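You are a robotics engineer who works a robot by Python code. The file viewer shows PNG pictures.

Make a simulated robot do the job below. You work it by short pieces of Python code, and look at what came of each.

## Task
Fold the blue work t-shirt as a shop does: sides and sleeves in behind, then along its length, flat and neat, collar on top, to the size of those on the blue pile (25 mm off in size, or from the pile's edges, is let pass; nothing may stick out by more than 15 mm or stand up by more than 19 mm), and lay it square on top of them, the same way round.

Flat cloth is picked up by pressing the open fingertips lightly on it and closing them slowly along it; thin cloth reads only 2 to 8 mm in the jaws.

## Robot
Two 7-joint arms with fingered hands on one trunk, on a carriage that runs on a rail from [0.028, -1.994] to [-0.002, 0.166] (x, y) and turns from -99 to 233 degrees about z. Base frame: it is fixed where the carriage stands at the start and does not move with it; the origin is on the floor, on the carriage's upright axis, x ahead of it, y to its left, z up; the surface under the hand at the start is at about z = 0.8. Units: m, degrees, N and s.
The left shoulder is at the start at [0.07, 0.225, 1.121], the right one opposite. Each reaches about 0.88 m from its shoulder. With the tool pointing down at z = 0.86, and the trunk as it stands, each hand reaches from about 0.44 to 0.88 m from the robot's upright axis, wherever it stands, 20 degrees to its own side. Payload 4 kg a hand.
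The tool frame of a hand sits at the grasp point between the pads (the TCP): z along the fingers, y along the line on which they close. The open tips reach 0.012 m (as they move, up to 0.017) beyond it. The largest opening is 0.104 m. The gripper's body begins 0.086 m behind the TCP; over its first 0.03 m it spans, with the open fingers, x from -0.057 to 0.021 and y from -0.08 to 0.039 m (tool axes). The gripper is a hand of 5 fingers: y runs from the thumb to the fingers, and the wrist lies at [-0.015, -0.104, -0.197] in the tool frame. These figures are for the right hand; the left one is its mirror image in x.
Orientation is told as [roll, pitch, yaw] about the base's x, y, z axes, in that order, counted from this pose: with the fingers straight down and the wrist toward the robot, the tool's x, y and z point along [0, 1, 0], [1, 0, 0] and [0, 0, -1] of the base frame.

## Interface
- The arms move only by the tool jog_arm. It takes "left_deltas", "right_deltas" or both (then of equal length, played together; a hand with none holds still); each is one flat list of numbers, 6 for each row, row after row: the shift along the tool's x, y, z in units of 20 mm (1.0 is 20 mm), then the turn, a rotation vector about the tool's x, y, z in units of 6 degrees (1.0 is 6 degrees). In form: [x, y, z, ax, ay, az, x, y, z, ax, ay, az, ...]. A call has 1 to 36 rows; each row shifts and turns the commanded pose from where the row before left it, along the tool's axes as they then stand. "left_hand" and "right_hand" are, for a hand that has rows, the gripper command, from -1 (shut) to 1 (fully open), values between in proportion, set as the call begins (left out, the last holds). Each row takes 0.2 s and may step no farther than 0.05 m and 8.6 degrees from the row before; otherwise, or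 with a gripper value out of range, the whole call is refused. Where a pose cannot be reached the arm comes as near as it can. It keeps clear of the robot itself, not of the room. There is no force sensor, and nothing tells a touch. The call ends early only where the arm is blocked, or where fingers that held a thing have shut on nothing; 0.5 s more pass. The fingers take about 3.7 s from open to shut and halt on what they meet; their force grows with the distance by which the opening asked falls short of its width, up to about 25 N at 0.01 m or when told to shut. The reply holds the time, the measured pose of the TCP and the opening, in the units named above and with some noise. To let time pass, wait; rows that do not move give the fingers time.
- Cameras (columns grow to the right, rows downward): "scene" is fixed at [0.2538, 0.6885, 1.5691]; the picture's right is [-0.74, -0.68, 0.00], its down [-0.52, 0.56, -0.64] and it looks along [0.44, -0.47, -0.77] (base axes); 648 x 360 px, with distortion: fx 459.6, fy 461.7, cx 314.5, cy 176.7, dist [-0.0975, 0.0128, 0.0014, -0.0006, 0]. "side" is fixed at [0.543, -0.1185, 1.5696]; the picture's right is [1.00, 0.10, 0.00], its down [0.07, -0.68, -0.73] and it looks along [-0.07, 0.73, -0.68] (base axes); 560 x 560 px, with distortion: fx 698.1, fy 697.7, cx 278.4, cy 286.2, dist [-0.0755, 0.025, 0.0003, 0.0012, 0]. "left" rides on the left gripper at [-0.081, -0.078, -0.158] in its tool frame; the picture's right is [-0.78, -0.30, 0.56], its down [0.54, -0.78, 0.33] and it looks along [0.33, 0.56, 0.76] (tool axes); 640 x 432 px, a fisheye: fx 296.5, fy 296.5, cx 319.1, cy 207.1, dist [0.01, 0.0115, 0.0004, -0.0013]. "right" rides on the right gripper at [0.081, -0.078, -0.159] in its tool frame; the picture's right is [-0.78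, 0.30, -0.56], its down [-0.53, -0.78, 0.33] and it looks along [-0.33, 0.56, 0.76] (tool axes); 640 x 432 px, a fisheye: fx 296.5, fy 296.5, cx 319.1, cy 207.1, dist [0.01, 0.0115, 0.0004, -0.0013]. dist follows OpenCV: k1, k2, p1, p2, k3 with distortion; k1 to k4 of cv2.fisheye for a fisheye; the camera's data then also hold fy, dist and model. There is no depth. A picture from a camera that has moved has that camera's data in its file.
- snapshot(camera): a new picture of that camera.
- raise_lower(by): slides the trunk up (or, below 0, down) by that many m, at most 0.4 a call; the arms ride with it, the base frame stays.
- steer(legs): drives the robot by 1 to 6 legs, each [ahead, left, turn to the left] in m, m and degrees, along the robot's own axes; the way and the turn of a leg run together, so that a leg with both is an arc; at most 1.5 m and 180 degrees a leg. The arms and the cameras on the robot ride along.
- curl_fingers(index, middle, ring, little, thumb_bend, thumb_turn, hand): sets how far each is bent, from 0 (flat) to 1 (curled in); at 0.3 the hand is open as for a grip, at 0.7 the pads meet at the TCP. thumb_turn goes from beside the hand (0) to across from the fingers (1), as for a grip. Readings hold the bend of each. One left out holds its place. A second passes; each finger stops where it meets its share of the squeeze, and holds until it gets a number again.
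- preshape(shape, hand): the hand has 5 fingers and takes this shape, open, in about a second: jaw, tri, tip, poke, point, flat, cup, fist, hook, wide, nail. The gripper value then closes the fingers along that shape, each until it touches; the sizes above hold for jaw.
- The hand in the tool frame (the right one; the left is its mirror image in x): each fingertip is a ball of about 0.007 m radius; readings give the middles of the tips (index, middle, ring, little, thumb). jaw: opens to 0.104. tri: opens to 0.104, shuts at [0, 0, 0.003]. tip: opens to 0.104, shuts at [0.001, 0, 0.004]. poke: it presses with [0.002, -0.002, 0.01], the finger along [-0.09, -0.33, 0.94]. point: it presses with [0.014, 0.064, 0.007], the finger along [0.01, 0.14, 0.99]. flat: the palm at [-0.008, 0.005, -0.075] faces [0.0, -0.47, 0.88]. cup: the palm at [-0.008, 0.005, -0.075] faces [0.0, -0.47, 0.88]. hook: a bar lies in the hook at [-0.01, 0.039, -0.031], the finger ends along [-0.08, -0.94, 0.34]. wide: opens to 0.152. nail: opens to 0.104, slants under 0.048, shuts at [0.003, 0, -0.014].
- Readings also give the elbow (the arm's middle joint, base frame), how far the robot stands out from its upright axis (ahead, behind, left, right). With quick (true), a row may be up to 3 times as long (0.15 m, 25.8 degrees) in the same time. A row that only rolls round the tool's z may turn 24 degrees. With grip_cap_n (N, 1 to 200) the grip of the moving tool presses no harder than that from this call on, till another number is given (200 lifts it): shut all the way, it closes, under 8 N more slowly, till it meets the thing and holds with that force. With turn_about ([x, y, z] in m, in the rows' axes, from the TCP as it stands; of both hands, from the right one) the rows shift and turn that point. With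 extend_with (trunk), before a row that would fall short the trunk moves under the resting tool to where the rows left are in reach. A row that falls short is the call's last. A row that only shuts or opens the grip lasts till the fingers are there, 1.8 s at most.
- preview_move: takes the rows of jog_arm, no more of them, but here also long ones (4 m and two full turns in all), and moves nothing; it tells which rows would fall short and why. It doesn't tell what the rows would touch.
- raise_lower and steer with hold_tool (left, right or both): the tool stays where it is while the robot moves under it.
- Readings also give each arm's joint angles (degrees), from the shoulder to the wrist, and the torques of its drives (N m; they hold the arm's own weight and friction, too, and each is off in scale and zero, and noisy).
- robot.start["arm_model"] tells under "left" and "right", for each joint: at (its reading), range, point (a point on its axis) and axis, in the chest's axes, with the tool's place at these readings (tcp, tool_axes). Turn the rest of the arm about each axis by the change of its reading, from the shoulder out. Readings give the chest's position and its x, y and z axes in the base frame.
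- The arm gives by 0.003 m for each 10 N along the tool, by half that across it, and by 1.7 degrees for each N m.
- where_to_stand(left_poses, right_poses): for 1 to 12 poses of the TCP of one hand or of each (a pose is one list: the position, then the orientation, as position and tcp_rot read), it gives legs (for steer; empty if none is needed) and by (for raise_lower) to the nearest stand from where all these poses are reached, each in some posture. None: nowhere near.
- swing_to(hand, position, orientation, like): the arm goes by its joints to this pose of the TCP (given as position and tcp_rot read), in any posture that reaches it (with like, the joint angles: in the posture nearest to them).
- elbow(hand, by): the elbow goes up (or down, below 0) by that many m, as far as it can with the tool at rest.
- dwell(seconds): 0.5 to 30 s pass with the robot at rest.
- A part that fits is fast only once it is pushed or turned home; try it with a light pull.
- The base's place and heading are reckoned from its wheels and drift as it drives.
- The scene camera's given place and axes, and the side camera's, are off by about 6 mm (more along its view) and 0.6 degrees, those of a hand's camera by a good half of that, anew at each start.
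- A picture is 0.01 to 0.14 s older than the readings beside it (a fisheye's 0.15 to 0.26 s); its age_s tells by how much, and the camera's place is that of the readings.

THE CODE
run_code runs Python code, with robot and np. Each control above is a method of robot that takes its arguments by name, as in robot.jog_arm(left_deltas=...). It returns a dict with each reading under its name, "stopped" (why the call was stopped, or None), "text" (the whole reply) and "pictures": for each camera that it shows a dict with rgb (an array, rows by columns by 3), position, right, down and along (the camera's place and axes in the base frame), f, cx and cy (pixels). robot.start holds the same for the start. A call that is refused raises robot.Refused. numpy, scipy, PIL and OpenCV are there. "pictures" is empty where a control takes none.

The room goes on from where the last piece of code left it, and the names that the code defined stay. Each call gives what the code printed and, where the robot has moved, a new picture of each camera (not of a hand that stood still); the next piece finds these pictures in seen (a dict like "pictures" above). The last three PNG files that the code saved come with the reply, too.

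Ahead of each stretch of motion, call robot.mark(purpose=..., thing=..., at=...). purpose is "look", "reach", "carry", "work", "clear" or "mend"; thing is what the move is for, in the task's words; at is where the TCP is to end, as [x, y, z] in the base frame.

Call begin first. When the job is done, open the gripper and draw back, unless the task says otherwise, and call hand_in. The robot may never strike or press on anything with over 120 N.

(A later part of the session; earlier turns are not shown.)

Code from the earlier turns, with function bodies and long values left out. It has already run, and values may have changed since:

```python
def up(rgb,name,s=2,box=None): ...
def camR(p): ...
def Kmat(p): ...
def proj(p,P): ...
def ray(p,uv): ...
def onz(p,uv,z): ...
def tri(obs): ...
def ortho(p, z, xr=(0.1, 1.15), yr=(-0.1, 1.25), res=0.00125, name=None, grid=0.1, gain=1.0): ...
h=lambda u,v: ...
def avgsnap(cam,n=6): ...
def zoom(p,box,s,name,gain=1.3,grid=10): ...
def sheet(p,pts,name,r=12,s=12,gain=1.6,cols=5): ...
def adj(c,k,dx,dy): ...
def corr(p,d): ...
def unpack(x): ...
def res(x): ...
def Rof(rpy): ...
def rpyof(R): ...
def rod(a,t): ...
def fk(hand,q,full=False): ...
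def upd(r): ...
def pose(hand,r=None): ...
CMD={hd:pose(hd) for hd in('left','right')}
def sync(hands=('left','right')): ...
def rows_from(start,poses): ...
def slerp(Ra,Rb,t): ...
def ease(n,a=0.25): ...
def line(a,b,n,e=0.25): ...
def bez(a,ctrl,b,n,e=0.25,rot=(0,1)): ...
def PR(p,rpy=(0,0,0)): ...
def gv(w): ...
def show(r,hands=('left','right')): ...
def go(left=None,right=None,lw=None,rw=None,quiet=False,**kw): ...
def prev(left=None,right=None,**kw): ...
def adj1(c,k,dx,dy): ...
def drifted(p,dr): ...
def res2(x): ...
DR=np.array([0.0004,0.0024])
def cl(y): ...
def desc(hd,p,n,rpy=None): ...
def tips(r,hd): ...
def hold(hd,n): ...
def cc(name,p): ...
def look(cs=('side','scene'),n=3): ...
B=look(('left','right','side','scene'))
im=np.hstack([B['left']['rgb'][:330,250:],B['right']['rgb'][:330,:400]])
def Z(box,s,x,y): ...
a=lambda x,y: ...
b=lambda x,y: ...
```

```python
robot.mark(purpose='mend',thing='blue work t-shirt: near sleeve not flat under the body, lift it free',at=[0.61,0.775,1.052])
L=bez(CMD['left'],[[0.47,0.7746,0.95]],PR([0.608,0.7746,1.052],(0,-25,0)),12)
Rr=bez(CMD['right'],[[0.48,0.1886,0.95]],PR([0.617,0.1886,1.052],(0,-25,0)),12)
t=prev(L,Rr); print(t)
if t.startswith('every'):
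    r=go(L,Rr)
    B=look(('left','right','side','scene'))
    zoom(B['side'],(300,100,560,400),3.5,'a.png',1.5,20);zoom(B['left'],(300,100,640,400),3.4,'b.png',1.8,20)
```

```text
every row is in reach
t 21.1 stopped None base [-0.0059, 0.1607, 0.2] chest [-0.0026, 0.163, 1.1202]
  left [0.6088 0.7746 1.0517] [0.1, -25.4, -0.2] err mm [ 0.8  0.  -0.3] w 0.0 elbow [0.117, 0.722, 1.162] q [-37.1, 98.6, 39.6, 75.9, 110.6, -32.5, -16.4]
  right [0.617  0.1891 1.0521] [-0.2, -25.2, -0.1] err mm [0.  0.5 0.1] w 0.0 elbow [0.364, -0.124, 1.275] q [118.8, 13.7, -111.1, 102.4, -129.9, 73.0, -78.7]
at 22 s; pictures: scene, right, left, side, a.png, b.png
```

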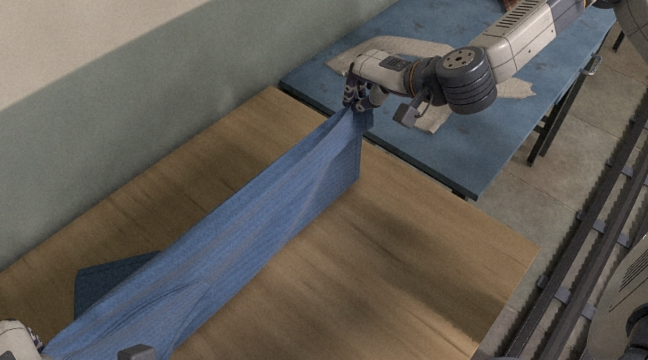

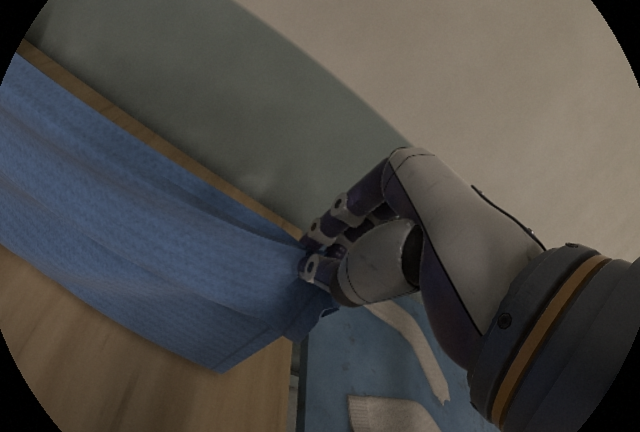

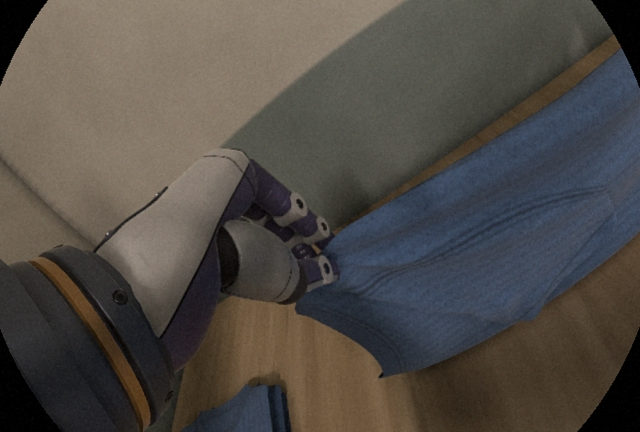

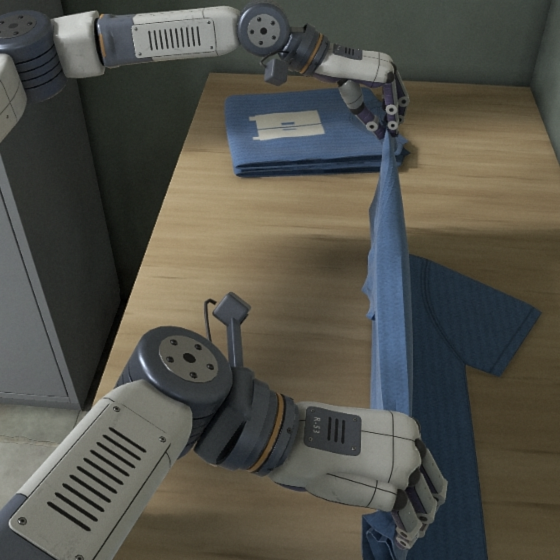

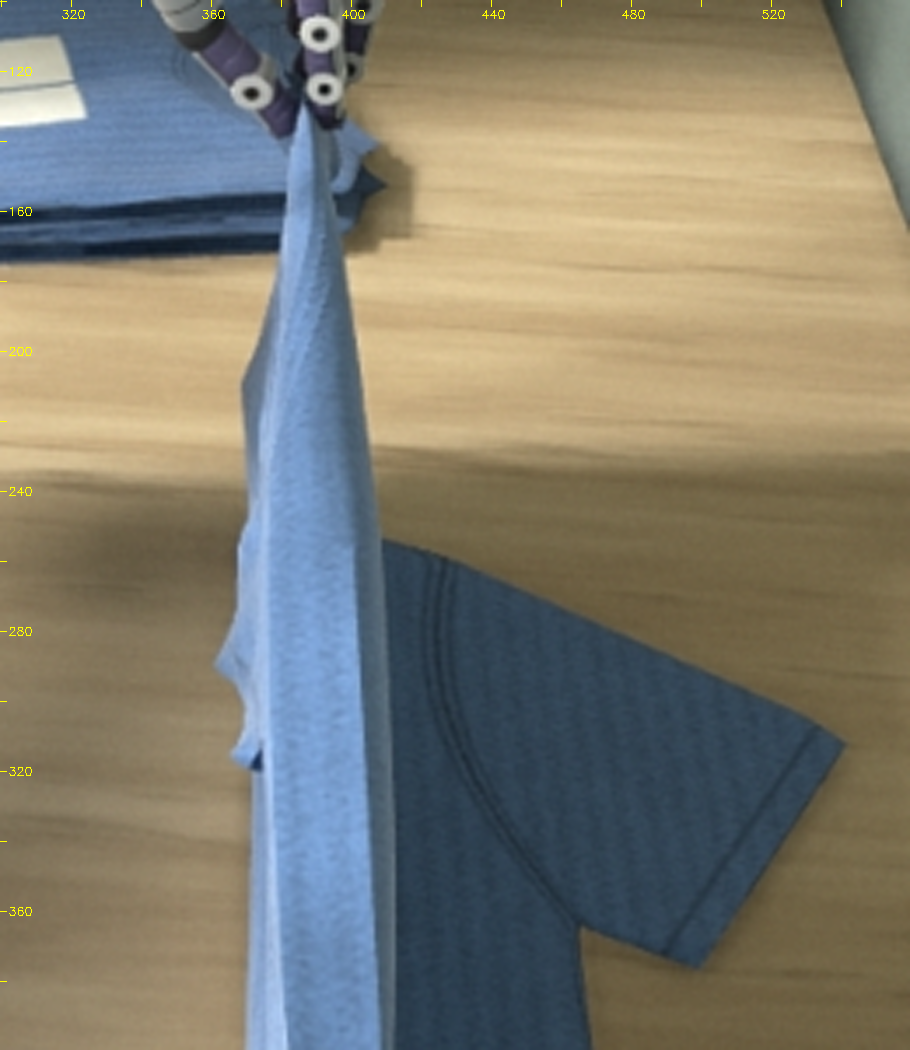

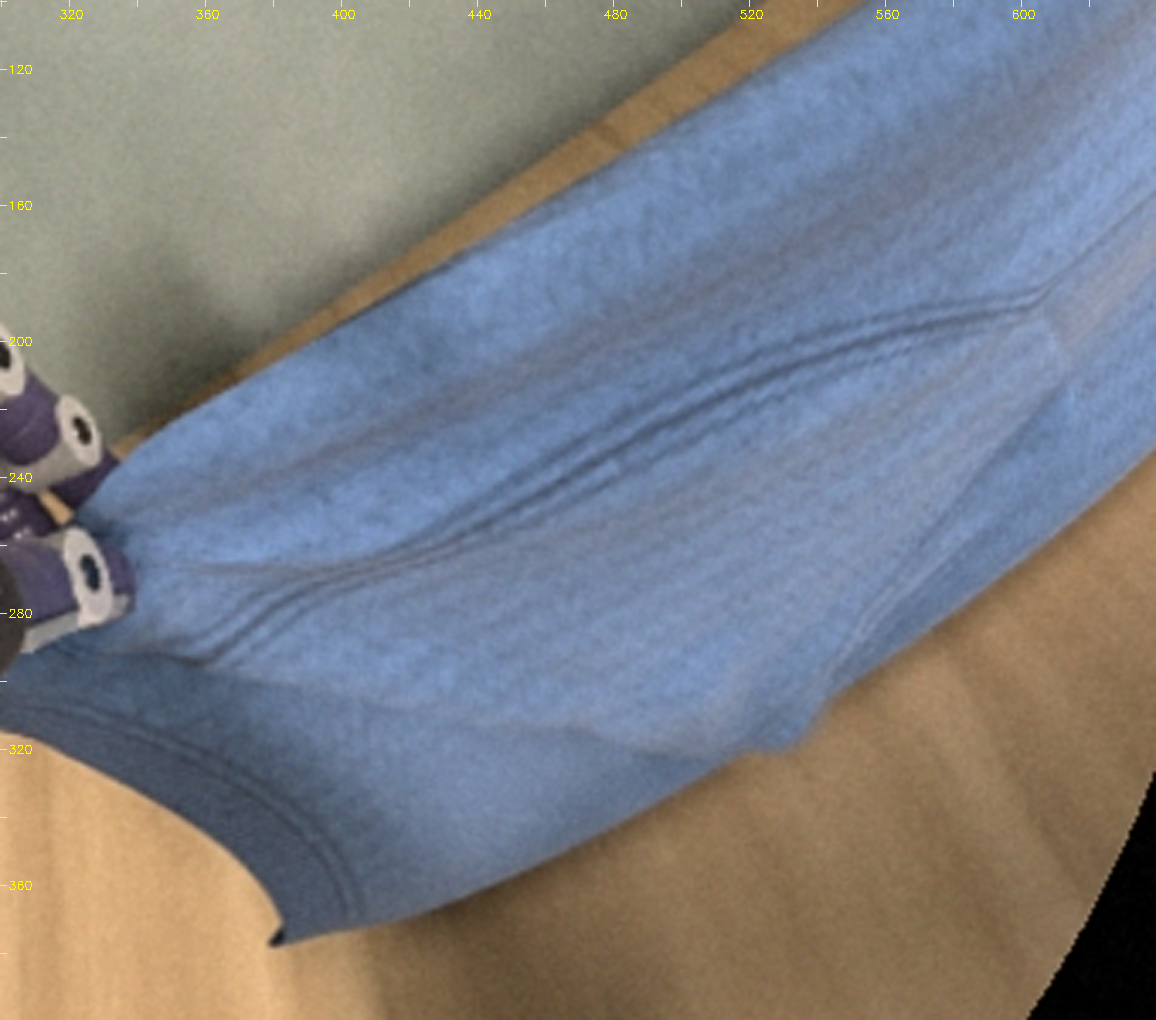

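```python
print(tri([(B['side'],Z((300,100),3.5,214,665)),(B['left'],Z((300,100),3.4,798,750))]))
print('low',tri([(B['side'],Z((300,100),3.5,232,755)),(B['left'],Z((300,100),3.4,1066,365))]))
print('body belly at hem',tri([(B['scene'],(359,177)),(B['right'],(221,374))]))
print('flap hem',tri([(B['scene'],(368,131)),(B['right'],(296,342))]))
```

```text
(array([0.59405263, 0.6642876 , 0.83817266]), [0.0008, 0.0008])
low (array([0.6043054 , 0.54546723, 0.90781604]), [0.007, 0.007])
body belly at hem (array([0.61746346, 0.15013982, 0.81835905]), [0.0003, 0.0003])
flap hem (array([0.62406937, 0.12881017, 0.94027775]), [0.0033, 0.0033])
at 22 s; pictures: none, as the robot has not moved
```

```python
robot.mark(purpose='work',thing='blue work t-shirt: trail the near sleeve in behind',at=[0.505,0.775,1.006])
L=bez(CMD['left'],[[0.606,0.7746,1.008],[0.59,0.7746,1.012]],PR([0.505,0.7746,1.006],(0,-25,0)),9)
Rr=[(p+[0.009,0.1886-0.7746,0],R) for p,R in L]
t=prev(L,Rr); print(t)
if t.startswith('every'):
    r=go(L,Rr)
    B=look(('left','side','scene'))
    zoom(B['side'],(230,120,490,420),3.5,'a.png',1.5,20);zoom(B['left'],(300,100,640,400),3.4,'b.png',1.8,20)
```

```text
every row is in reach
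t 24.2 stopped None base [-0.0059, 0.1607, 0.2] chest [-0.0028, 0.163, 1.121]
  left [0.5045 0.7753 1.0056] [-0.3, -25.1, 0.0] err mm [-0.5  0.7 -0.4] w 0.0 elbow [0.029, 0.718, 1.045] q [-34.2, 73.0, 53.1, 93.9, 89.3, -47.1, -13.4]
  right [0.5129 0.1891 1.006 ] [-0.1, -25.3, -0.1] err mm [-1.1  0.5  0. ] w 0.0 elbow [0.368, -0.115, 1.272] q [117.9, 12.2, -111.0, 121.7, -133.1, 87.0, -62.8]
at 25 s; pictures: scene, right, left, side, a.png, b.png
```

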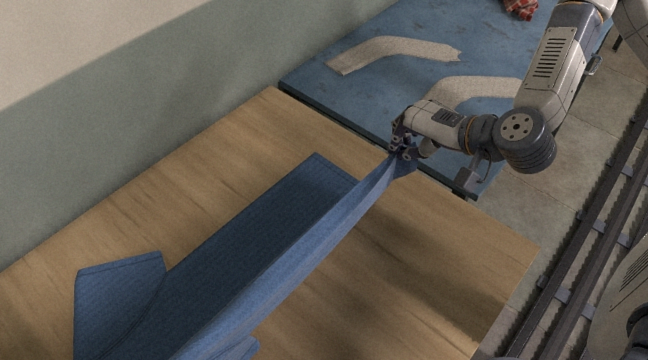

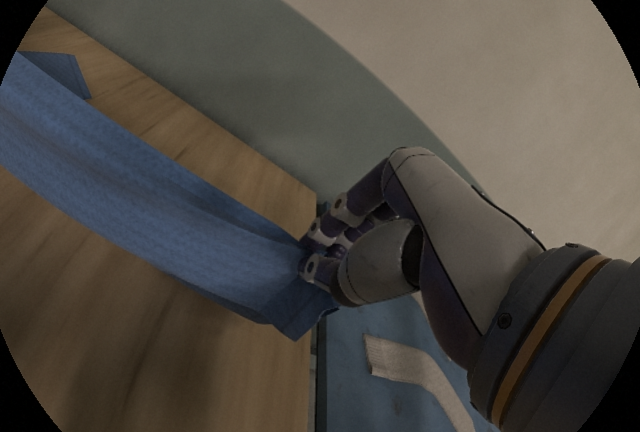

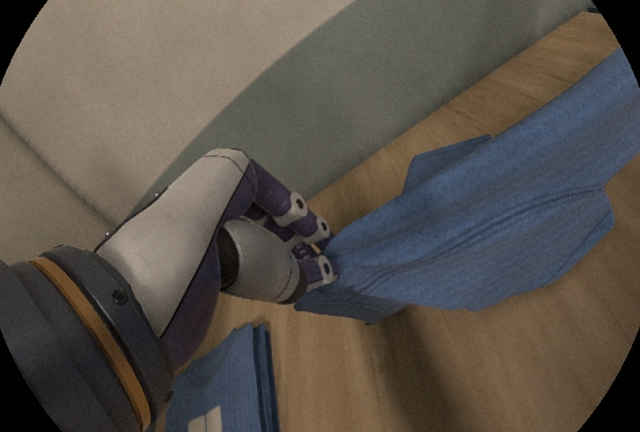

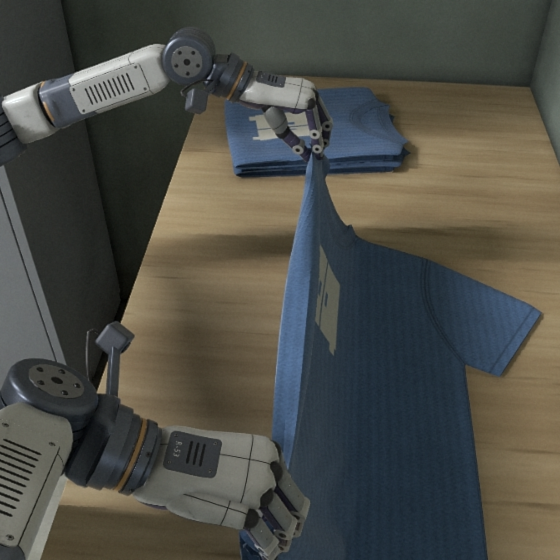

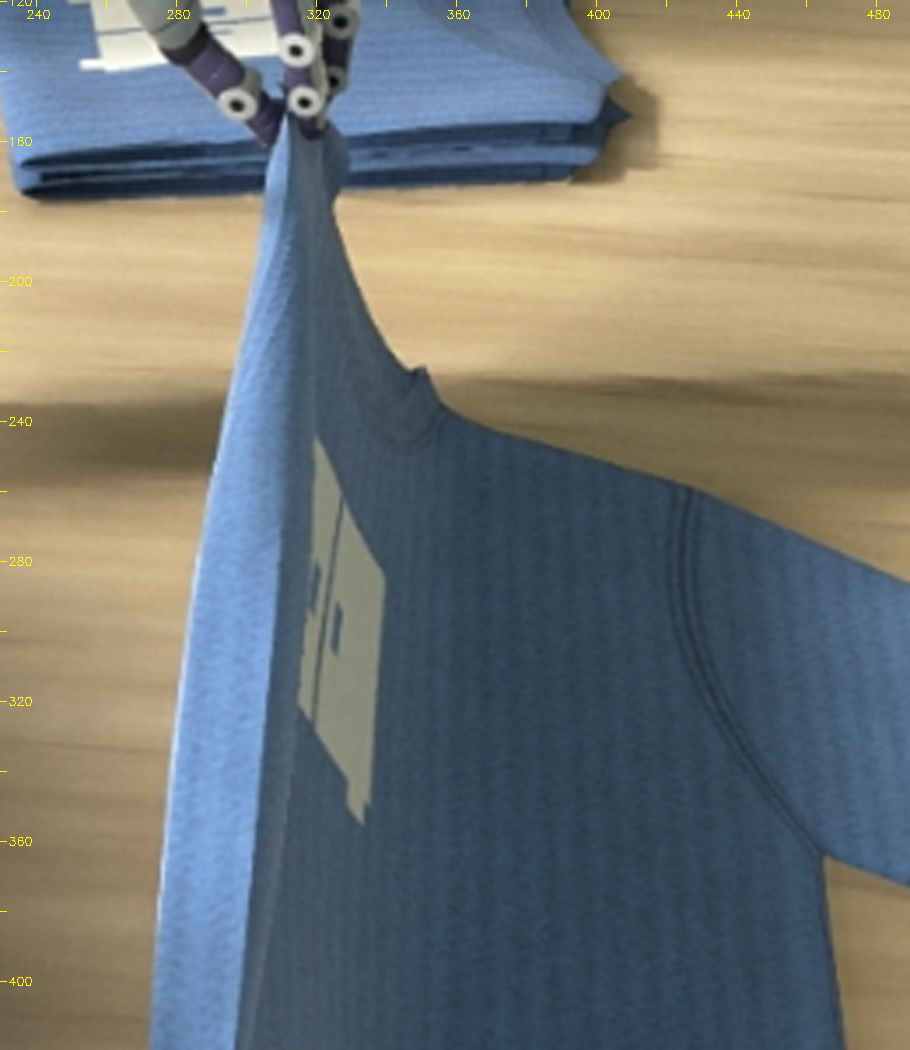

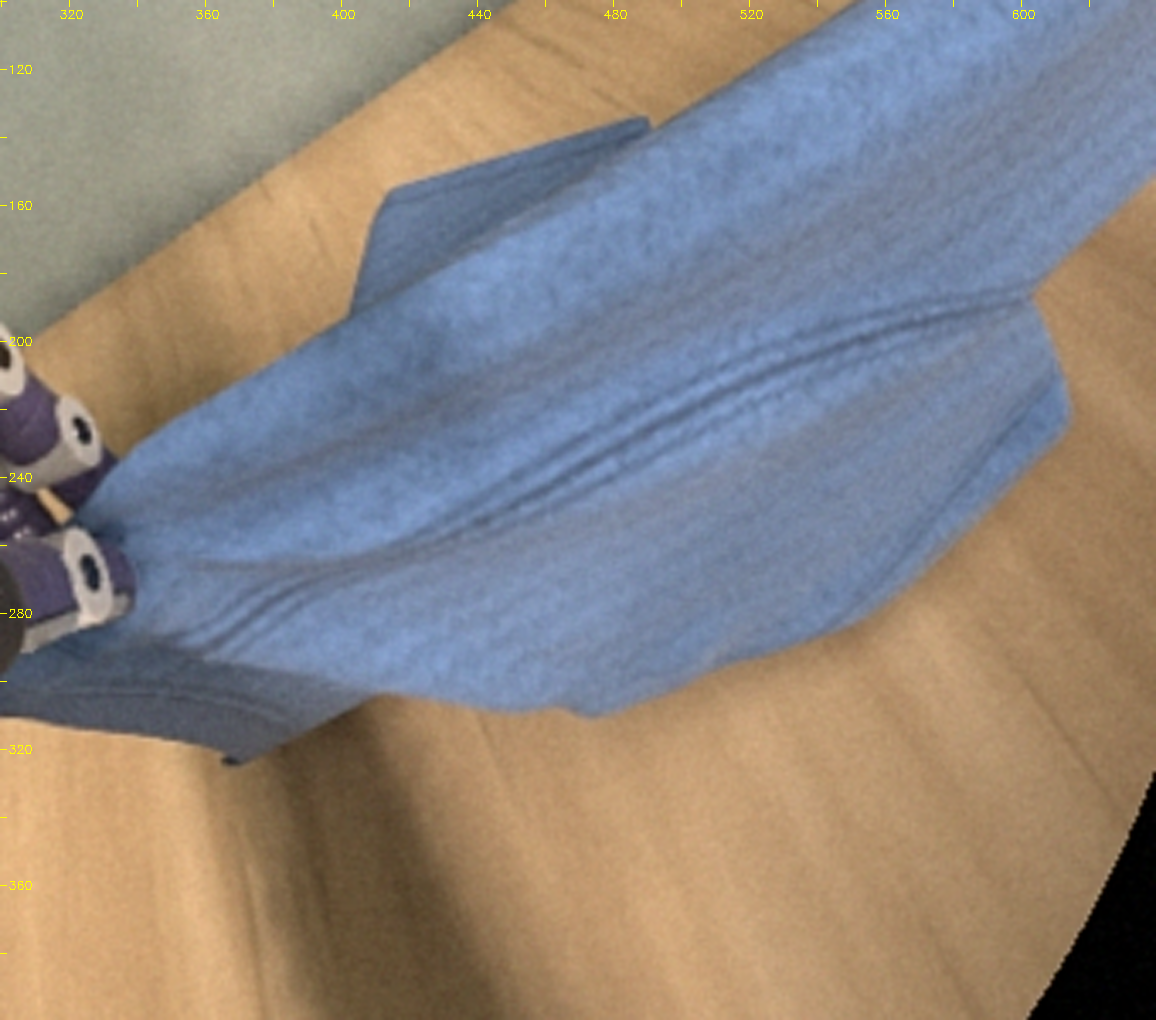

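```python
from scipy.interpolate import PchipInterpolator
def via(a,mids,b,n,e=0.2,rot=(0,1)):
    pts=np.array([a[0]]+[np.array(c,float) for c in mids]+[b[0]])
    d=np.r_[0,np.cumsum(np.linalg.norm(np.diff(pts,axis=0),axis=1))]; f=PchipInterpolator(d/d[-1],pts)
    return [(f(t),slerp(a[1],b[1],np.clip((t-rot[0])/(rot[1]-rot[0]),0,1))) for t in ease(n,e)]
robot.mark(purpose='work',thing='blue work t-shirt: lay the near side and sleeve in behind',at=[0.305,0.775,0.828])
L=via(CMD['left'],[[0.43,0.7746,0.926],[0.372,0.7746,0.900]],PR([0.303,0.7746,0.828],(0,-30,0)),16)
Rr=via(CMD['right'],[[0.443,0.1886,0.926],[0.387,0.1886,0.900]],PR([0.322,0.1886,0.824],(0,-12,0)),16,rot=(0.4,1))
t=prev(L,Rr); print(t)
if t.startswith('every'):
    r=go(L,Rr)
    B=look(('left','right','side','scene'))
    ortho(B['side'],0.806,xr=(0.2,0.9),yr=(0.1,0.95),res=0.0008,name='a.png',gain=1.4,grid=0.05)
    im=np.hstack([B['left']['rgb'][:330,250:],B['right']['rgb'][:330,:400]]); up(np.clip(im*2.0,0,255).astype(np.uint8),'c.png',2)
```

```text
every row is in reach
t 28.8 stopped None base [-0.0059, 0.1607, 0.2] chest [-0.0027, 0.1628, 1.1214]
  left [0.3028 0.7749 0.8273] [0.2, -30.0, 0.0] err mm [-0.2  0.3 -0.7] w 0.0 elbow [-0.117, 0.571, 0.901] q [-41.5, 29.5, 63.1, 103.5, 99.9, -51.8, -54.5]
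  right [0.3218 0.1893 0.8251] [0.0, -12.4, 0.0] err mm [-0.2  0.7  1.1] w 0.0 elbow [0.405, -0.031, 1.0879] q [85.8, -2.0, -116.9, 135.1, -143.6, 113.5, -41.1]
at 29 s; pictures: scene, right, left, side, a.png, c.png
```

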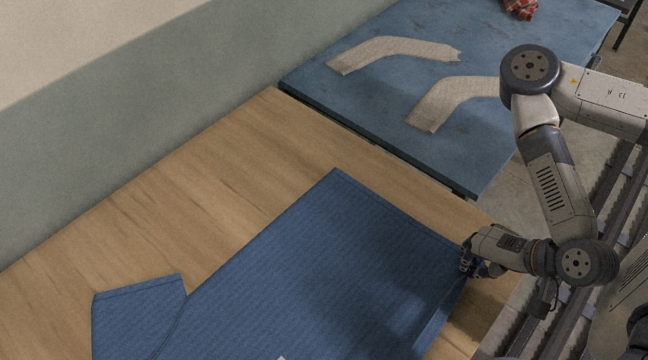

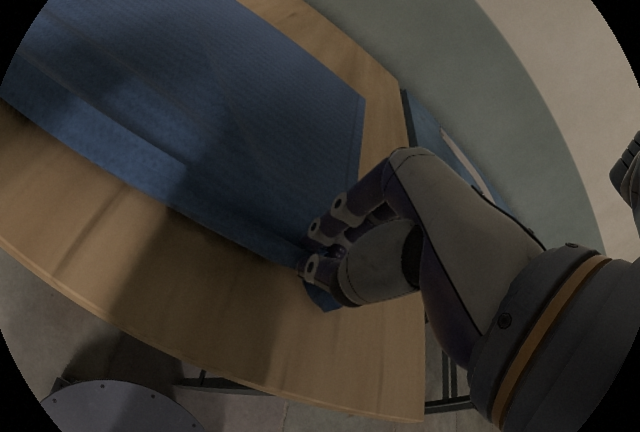

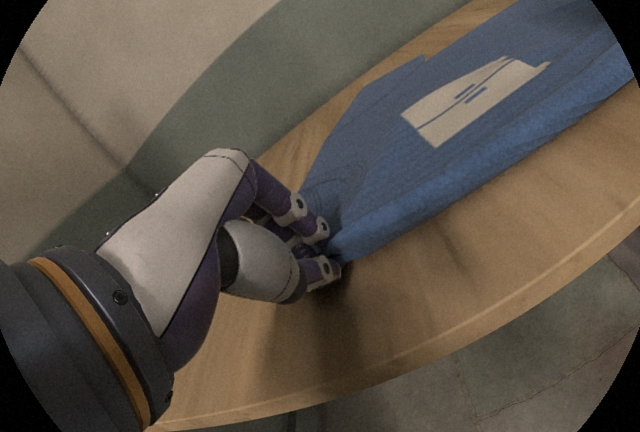

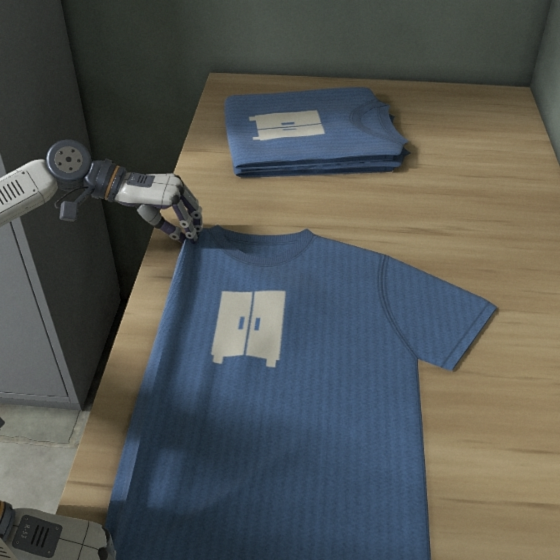

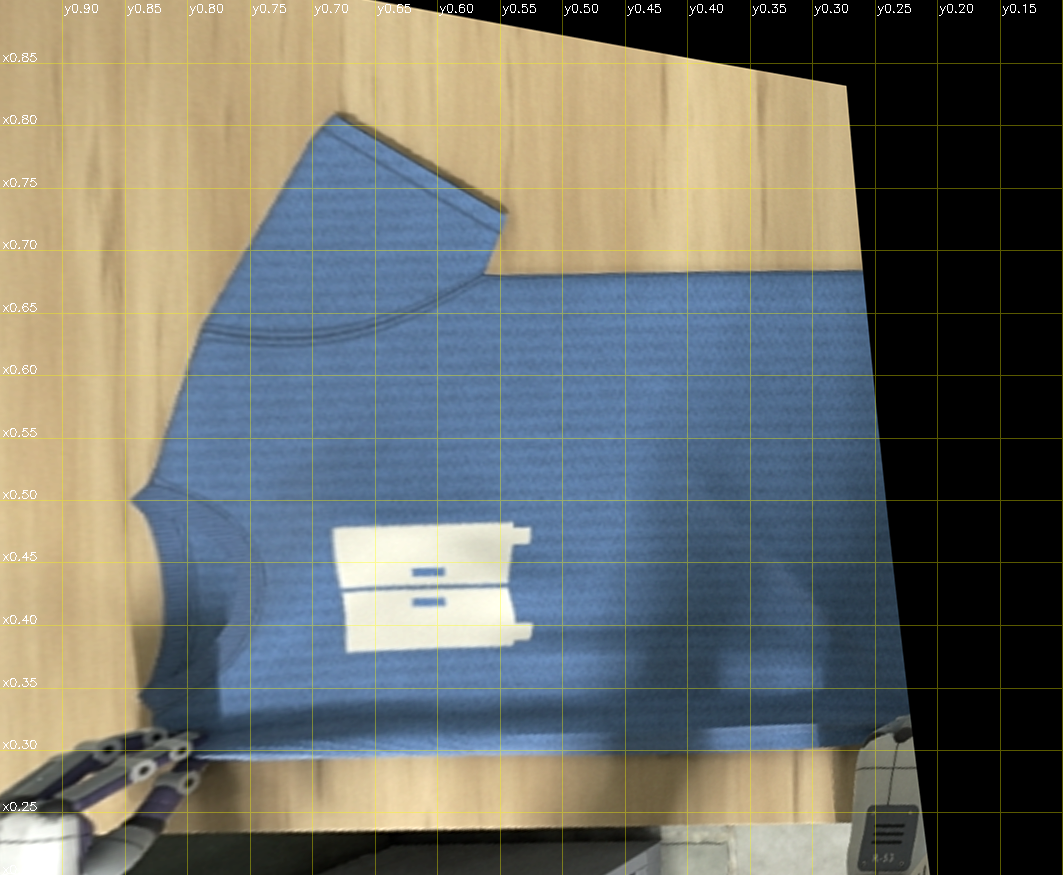

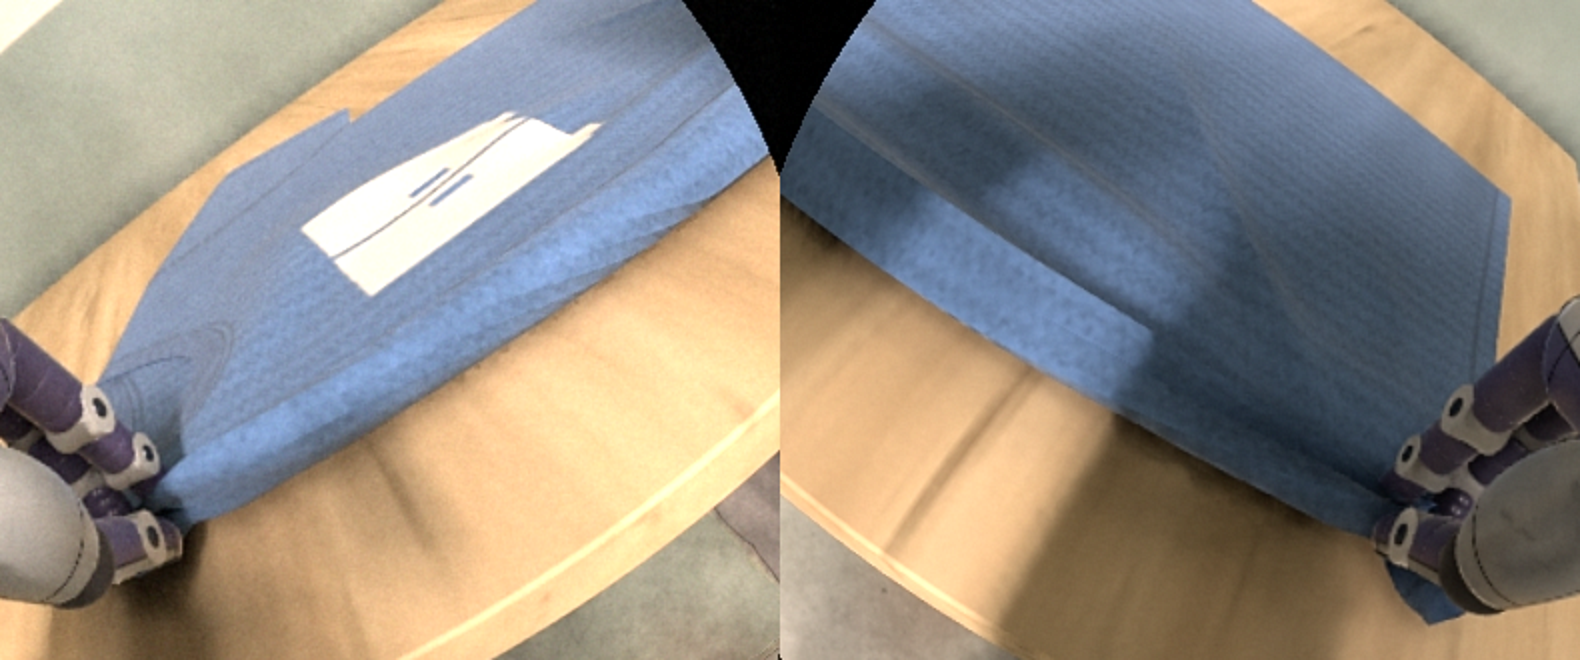

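```python
robot.mark(purpose='reach',thing='blue work t-shirt, far fold line at shoulder and hem',at=[0.575,0.776,0.86])
def rel_path(hd,end,n,back=(-0.008,0,0),up_=0.06):
    a=CMD[hd]; p1=(a[0]+[0,0,0.001],a[1]); p2=(a[0]+[0,0,0.003],a[1]); p3=(a[0]+np.array(back)*0.4+[0,0,0.008],a[1])
    return [p1,p2,p3]+bez(p3,[p3[0]+np.array(back)+[0,0,up_*1.3],end[0]+[0,0,up_]],end,n,rot=(0.15,0.9))
L=rel_path('left',PR([0.574,0.776,0.865]),12); Rr=rel_path('right',PR([0.581,0.195,0.865]),12)
t=prev(L,Rr); print(t)
if t.startswith('every'):
    r=go(L,Rr,0.06,0.06)
    B=look(('left','right','side','scene'))
    ortho(B['side'],0.806,xr=(0.2,0.9),yr=(0.1,0.95),res=0.0008,name='a.png',gain=1.4,grid=0.05)
    ortho(B['scene'],0.806,xr=(0.2,0.9),yr=(0.1,0.95),res=0.0008,name='b.png',gain=1.7,grid=0.05)
```

```text
right hand would fall short: row 3 (row 3: the arm would meet the robot's body; short by 0.006 m and 0.0 degrees; another posture of the arm reaches the last pose; with extend_with the robot looks for a place from which the rows are in reach)
at 29 s; pictures: scene, side
```

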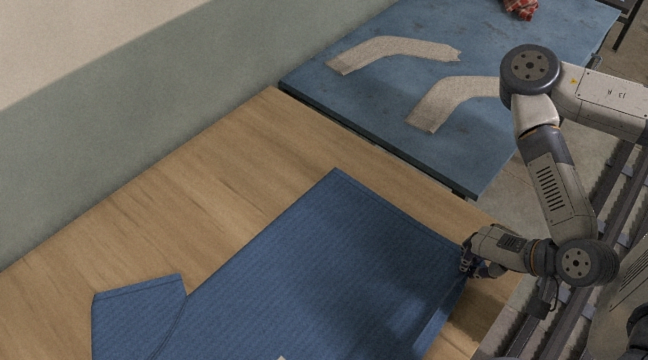

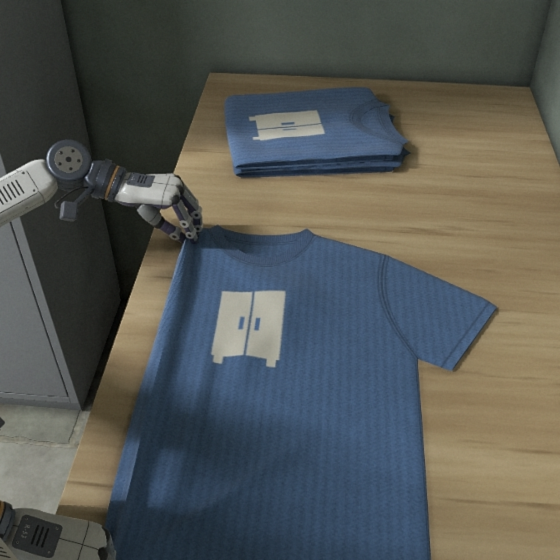

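```python
a=CMD['right']
p1=(a[0]+[0,0,0.001],Rof((0,-11,0)));p2=(a[0]+[0,0,0.003],Rof((0,-10,0)));p3=(a[0]+[0,0,0.008],Rof((0,-8,0)))
Rr=[p1,p2,p3]+bez(p3,[p3[0]+[0,0,0.085],[0.581,0.195,0.925]],PR([0.581,0.195,0.865]),12,rot=(0,0.15))
t=prev(L,Rr); print(t)
if t.startswith('every'):
    r=go(L,Rr,0.06,0.06)
    B=look(('left','right','side','scene'))
    ortho(B['side'],0.806,xr=(0.2,0.9),yr=(0.1,0.95),res=0.0008,name='a.png',gain=1.4,grid=0.05)
    ortho(B['scene'],0.806,xr=(0.2,0.9),yr=(0.1,0.95),res=0.0008,name='b.png',gain=1.7,grid=0.05)
```

```text
every row is in reach
t 32.5 stopped None base [-0.0059, 0.1607, 0.2] chest [-0.0024, 0.1628, 1.1209]
  left [0.575  0.7763 0.8643] [-0.2, -0.2, -0.2] err mm [ 1.   0.3 -0.7] w 0.0593 elbow [0.183, 0.704, 1.173] q [-58.0, 110.1, 30.0, 66.5, 128.6, -32.8, -24.3]
  right [0.5811 0.1949 0.8654] [-0.3, 0.0, 0.0] err mm [ 0.1 -0.1  0.4] w 0.0593 elbow [0.402, -0.12, 1.144] q [94.9, 13.2, -105.8, 94.1, -124.7, 72.3, -89.0]
at 32 s; pictures: scene, right, left, side, a.png, b.png
```

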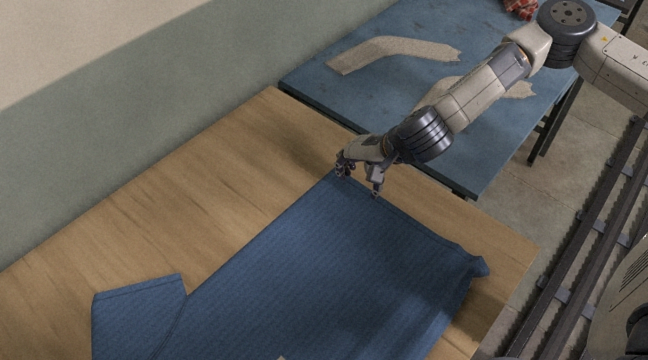

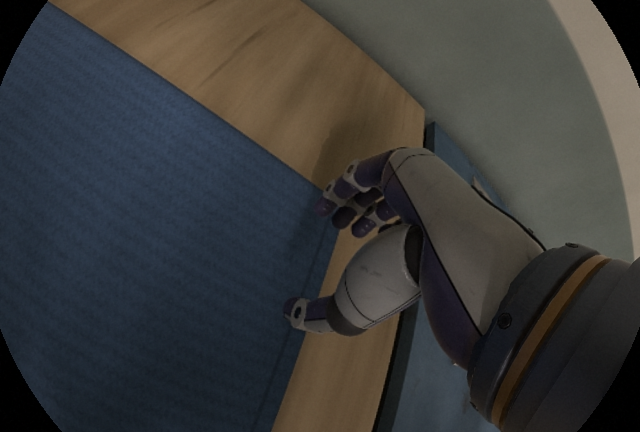

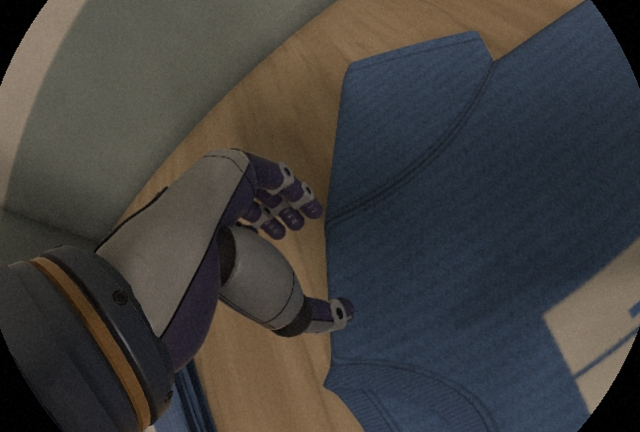

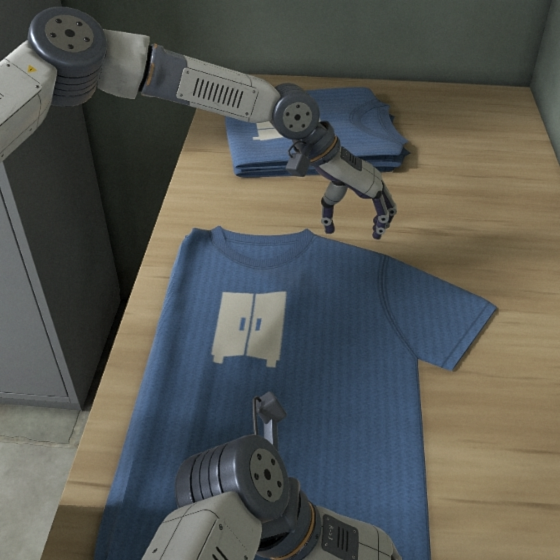

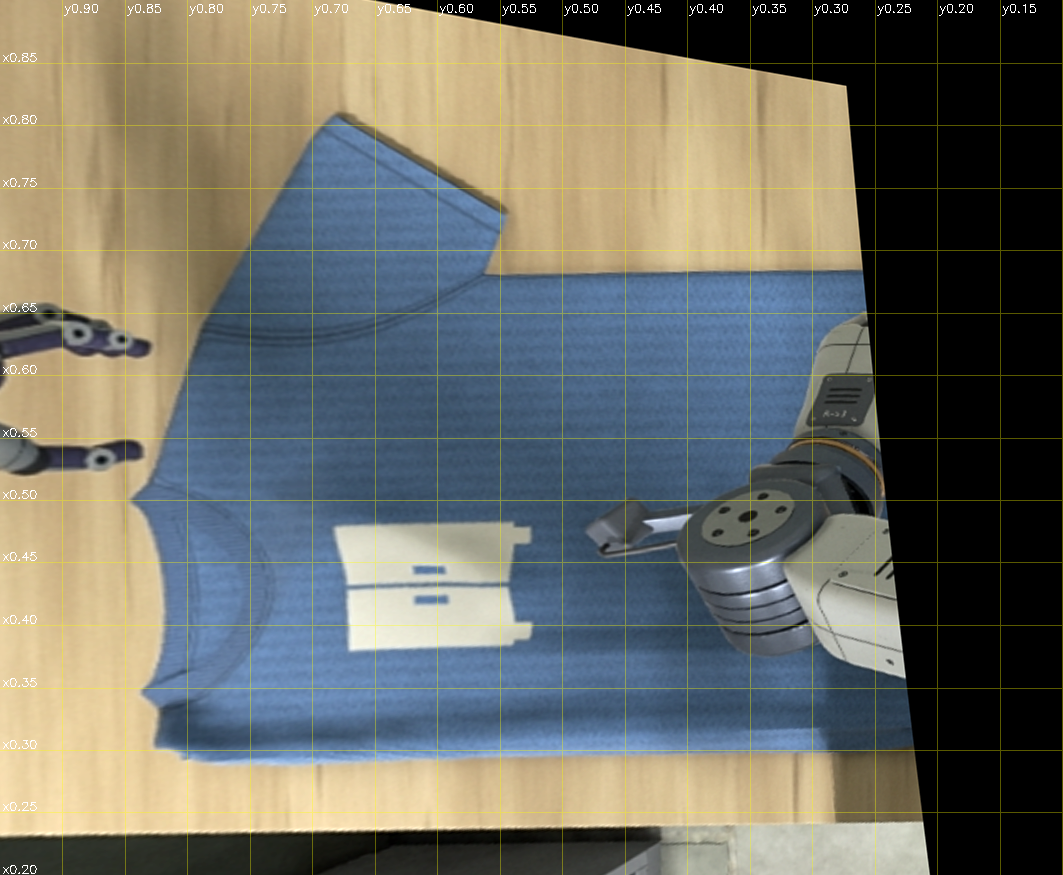

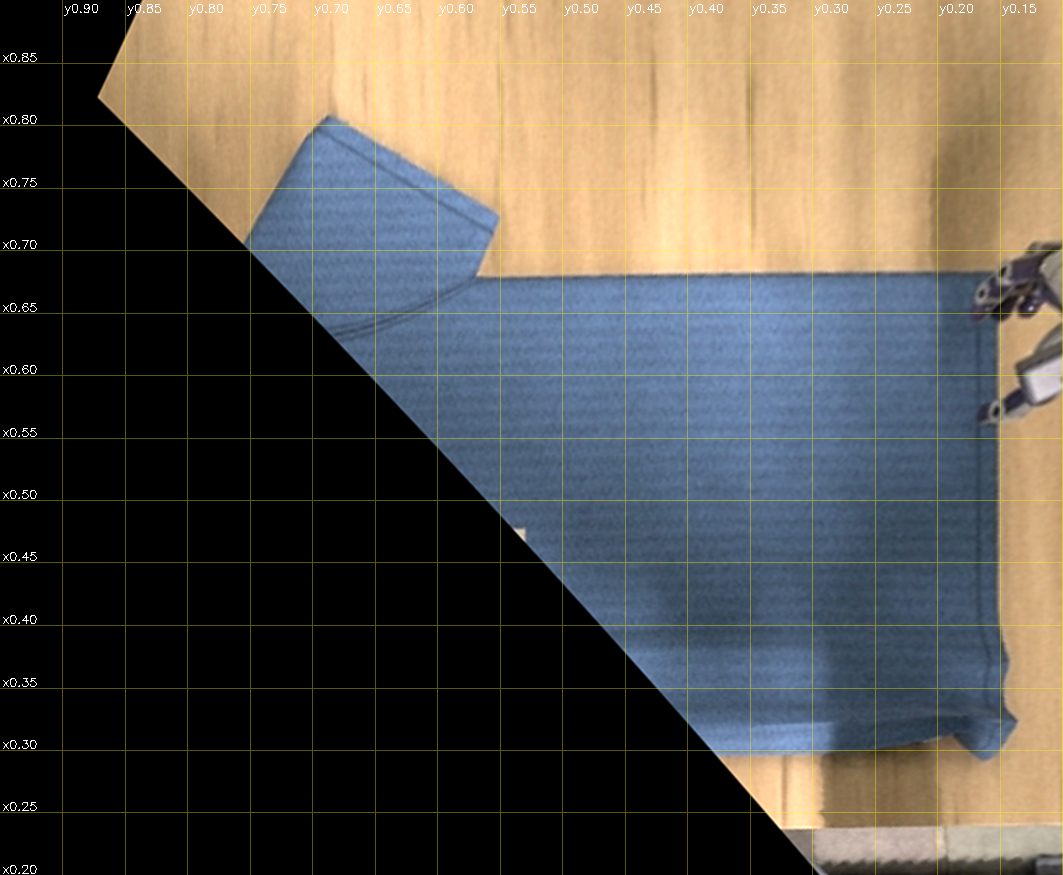

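```python
B=look(('left','right','side','scene'),6)
zoom(B['scene'],(380,200,520,360),7,'a.png',2.4,10);zoom(B['side'],(150,210,330,390),6,'b.png',1.6,10)
ortho(B['left'],0.803,xr=(0.4,0.85),yr=(0.5,0.92),res=0.0005,name='c.png',gain=1.9,grid=0.05)
```

```text
at 32 s; pictures: a.png, b.png, c.png
```

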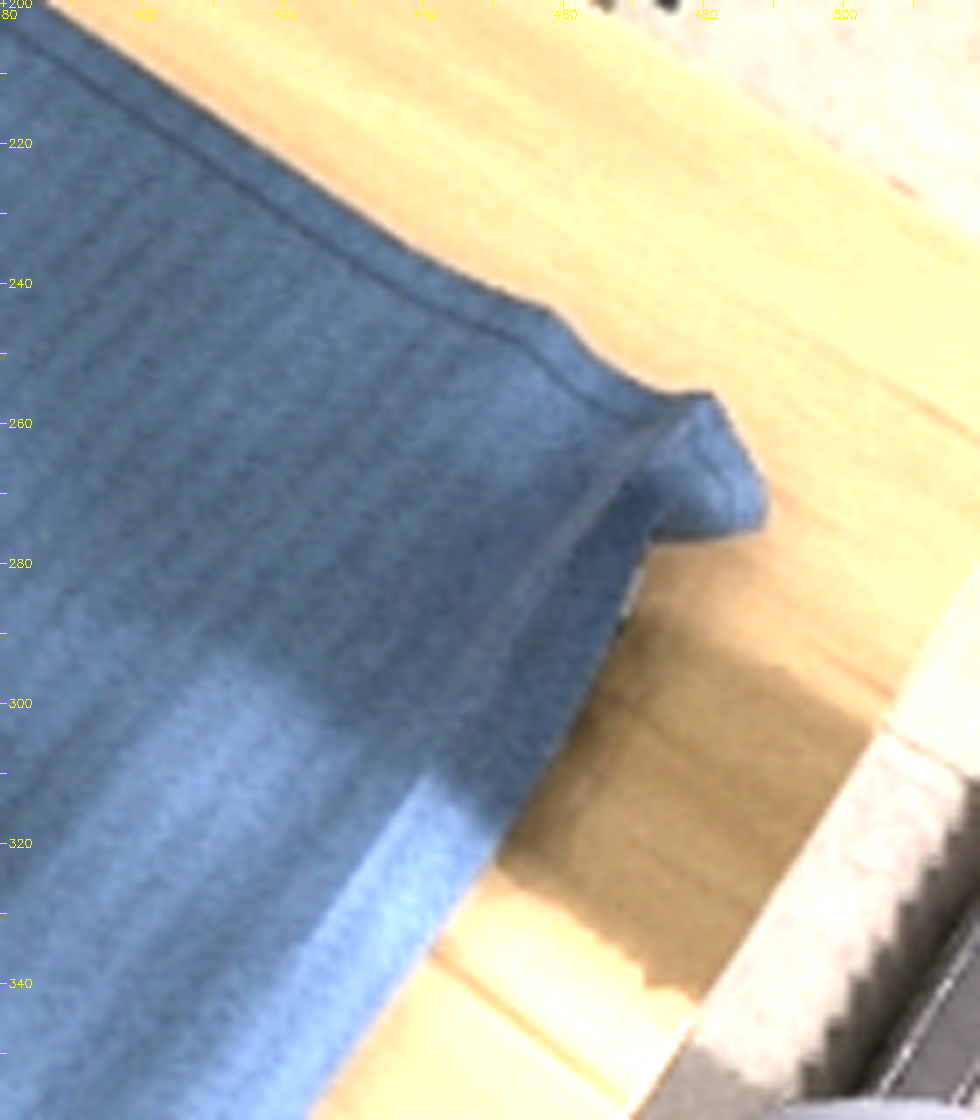

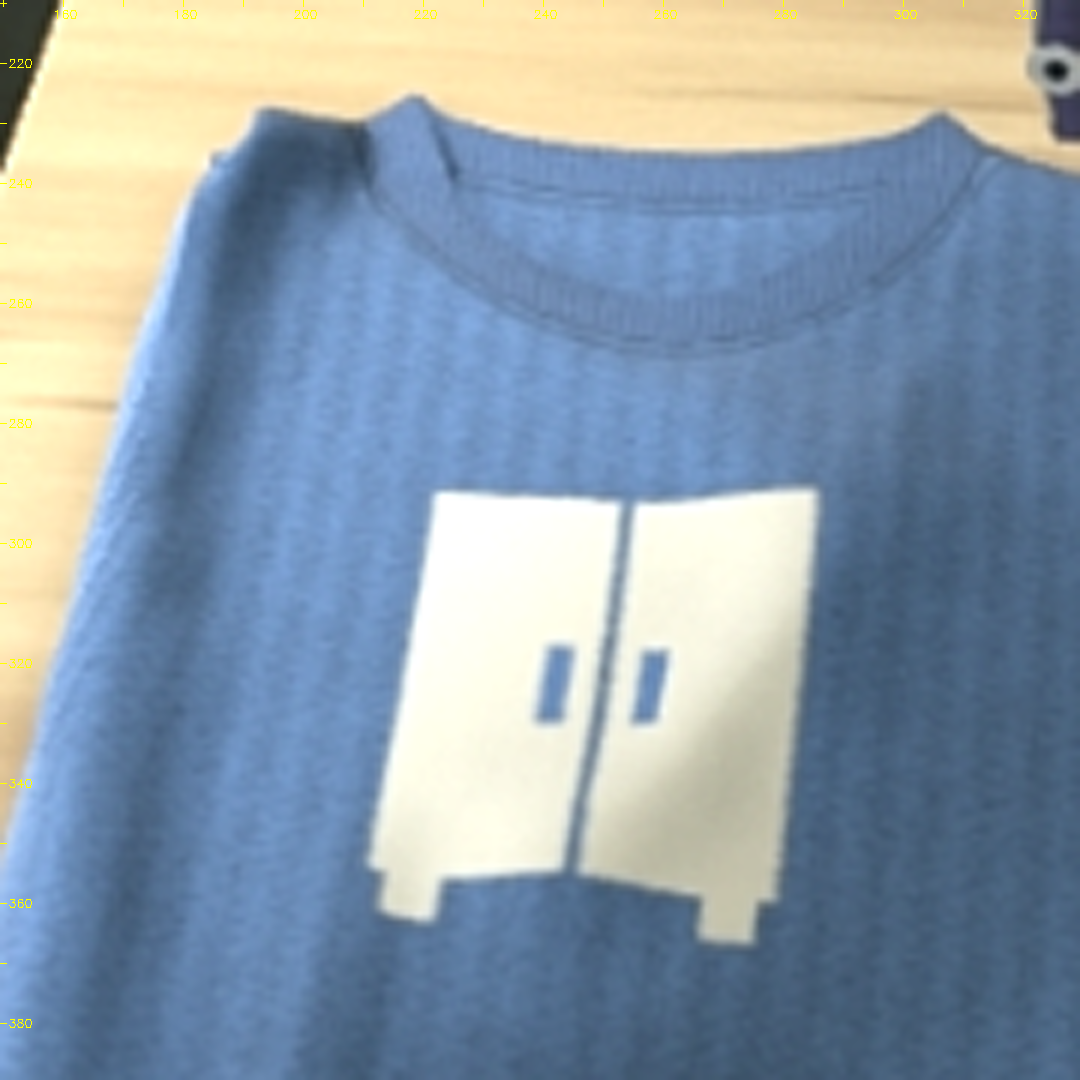

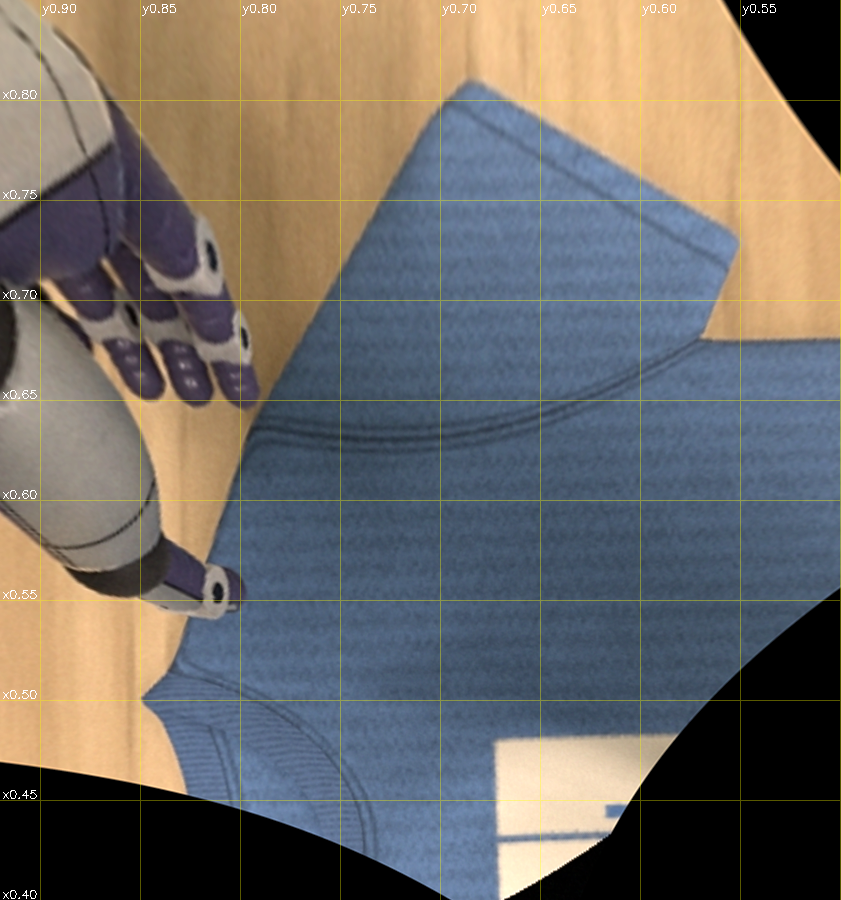

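```python
gL=np.array([0.575,0.776])-DR; gR=np.array([0.585,0.180])-DR
robot.mark(purpose='reach',thing='blue work t-shirt, far fold line at shoulder and hem',at=[*gL,0.812])
r=go(desc('left',[*gL,0.8113],6),desc('right',[*gR,0.8113],6),0.052,0.052)
if all(0.0008<pose(hd)[0][2]-CMD[hd][0][2]<0.005 for hd in('left','right')):
    def slide(hd,d,n): a=CMD[hd]; return [(a[0]+np.array(d)*(i+1)/n,a[1]) for i in range(n)]
    L=slide('left',[-0.0225,0,0],8); Rr=slide('right',[-0.0225,0,0],8)
    r=go(L+[L[-1]],Rr+[Rr[-1]],0,0)
    for hd in('left','right'): print(r[hd+'_fingertips'],r[hd+'_bend'])
```

```text
t 34.0 stopped None base [-0.0059, 0.1607, 0.2] chest [-0.0036, 0.1622, 1.1219]
  left [0.575  0.7737 0.8133] [-0.2, -0.4, -0.1] err mm [0.4 0.1 2. ] w 0.0519 elbow [0.203, 0.698, 1.161] q [-67.1, 112.8, 29.3, 64.2, 140.9, -25.4, -33.1]
  right [0.5841 0.1778 0.8139] [-0.2, -0.2, 0.0] err mm [-0.5  0.2  2.6] w 0.0513 elbow [0.402, -0.128, 1.116] q [90.1, 14.5, -109.3, 93.1, -130.5, 68.2, -86.9]
t 36.2 stopped None base [-0.0059, 0.1607, 0.2] chest [-0.0037, 0.1624, 1.1218]
  left [0.5534 0.7738 0.8139] [-0.2, -0.6, -0.1] err mm [1.3 0.2 2.6] w 0.0014 elbow [0.18, 0.706, 1.165] q [-60.7, 109.3, 24.5, 69.5, 136.0, -24.2, -30.3]
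  right [0.5612 0.1782 0.8146] [-0.2, -0.2, 0.0] err mm [-0.9  0.6  3.3] w 0.0 elbow [0.401, -0.133, 1.117] q [90.4, 15.3, -109.5, 97.9, -131.8, 70.8, -83.6]
[[-0.0055, 0.006, 0.0061], [0.011, 0.0081, 0.004], [0.0268, -0.0001, 0.0], [0.043, 0.0038, -0.0116], [0.0001, -0.014, 0.003]] [0.68, 0.7, 0.72, 0.71, 0.67, 1.0]
[[0.0069, 0.0036, 0.0053], [-0.0111, 0.0025, 0.0049], [-0.028, -0.0004, -0.0003], [-0.0425, 0.0038, -0.0122], [-0.0005, -0.013, 0.0039]] [0.68, 0.71, 0.72, 0.71, 0.7, 1.0]
at 36 s; pictures: scene, right, left, side
```

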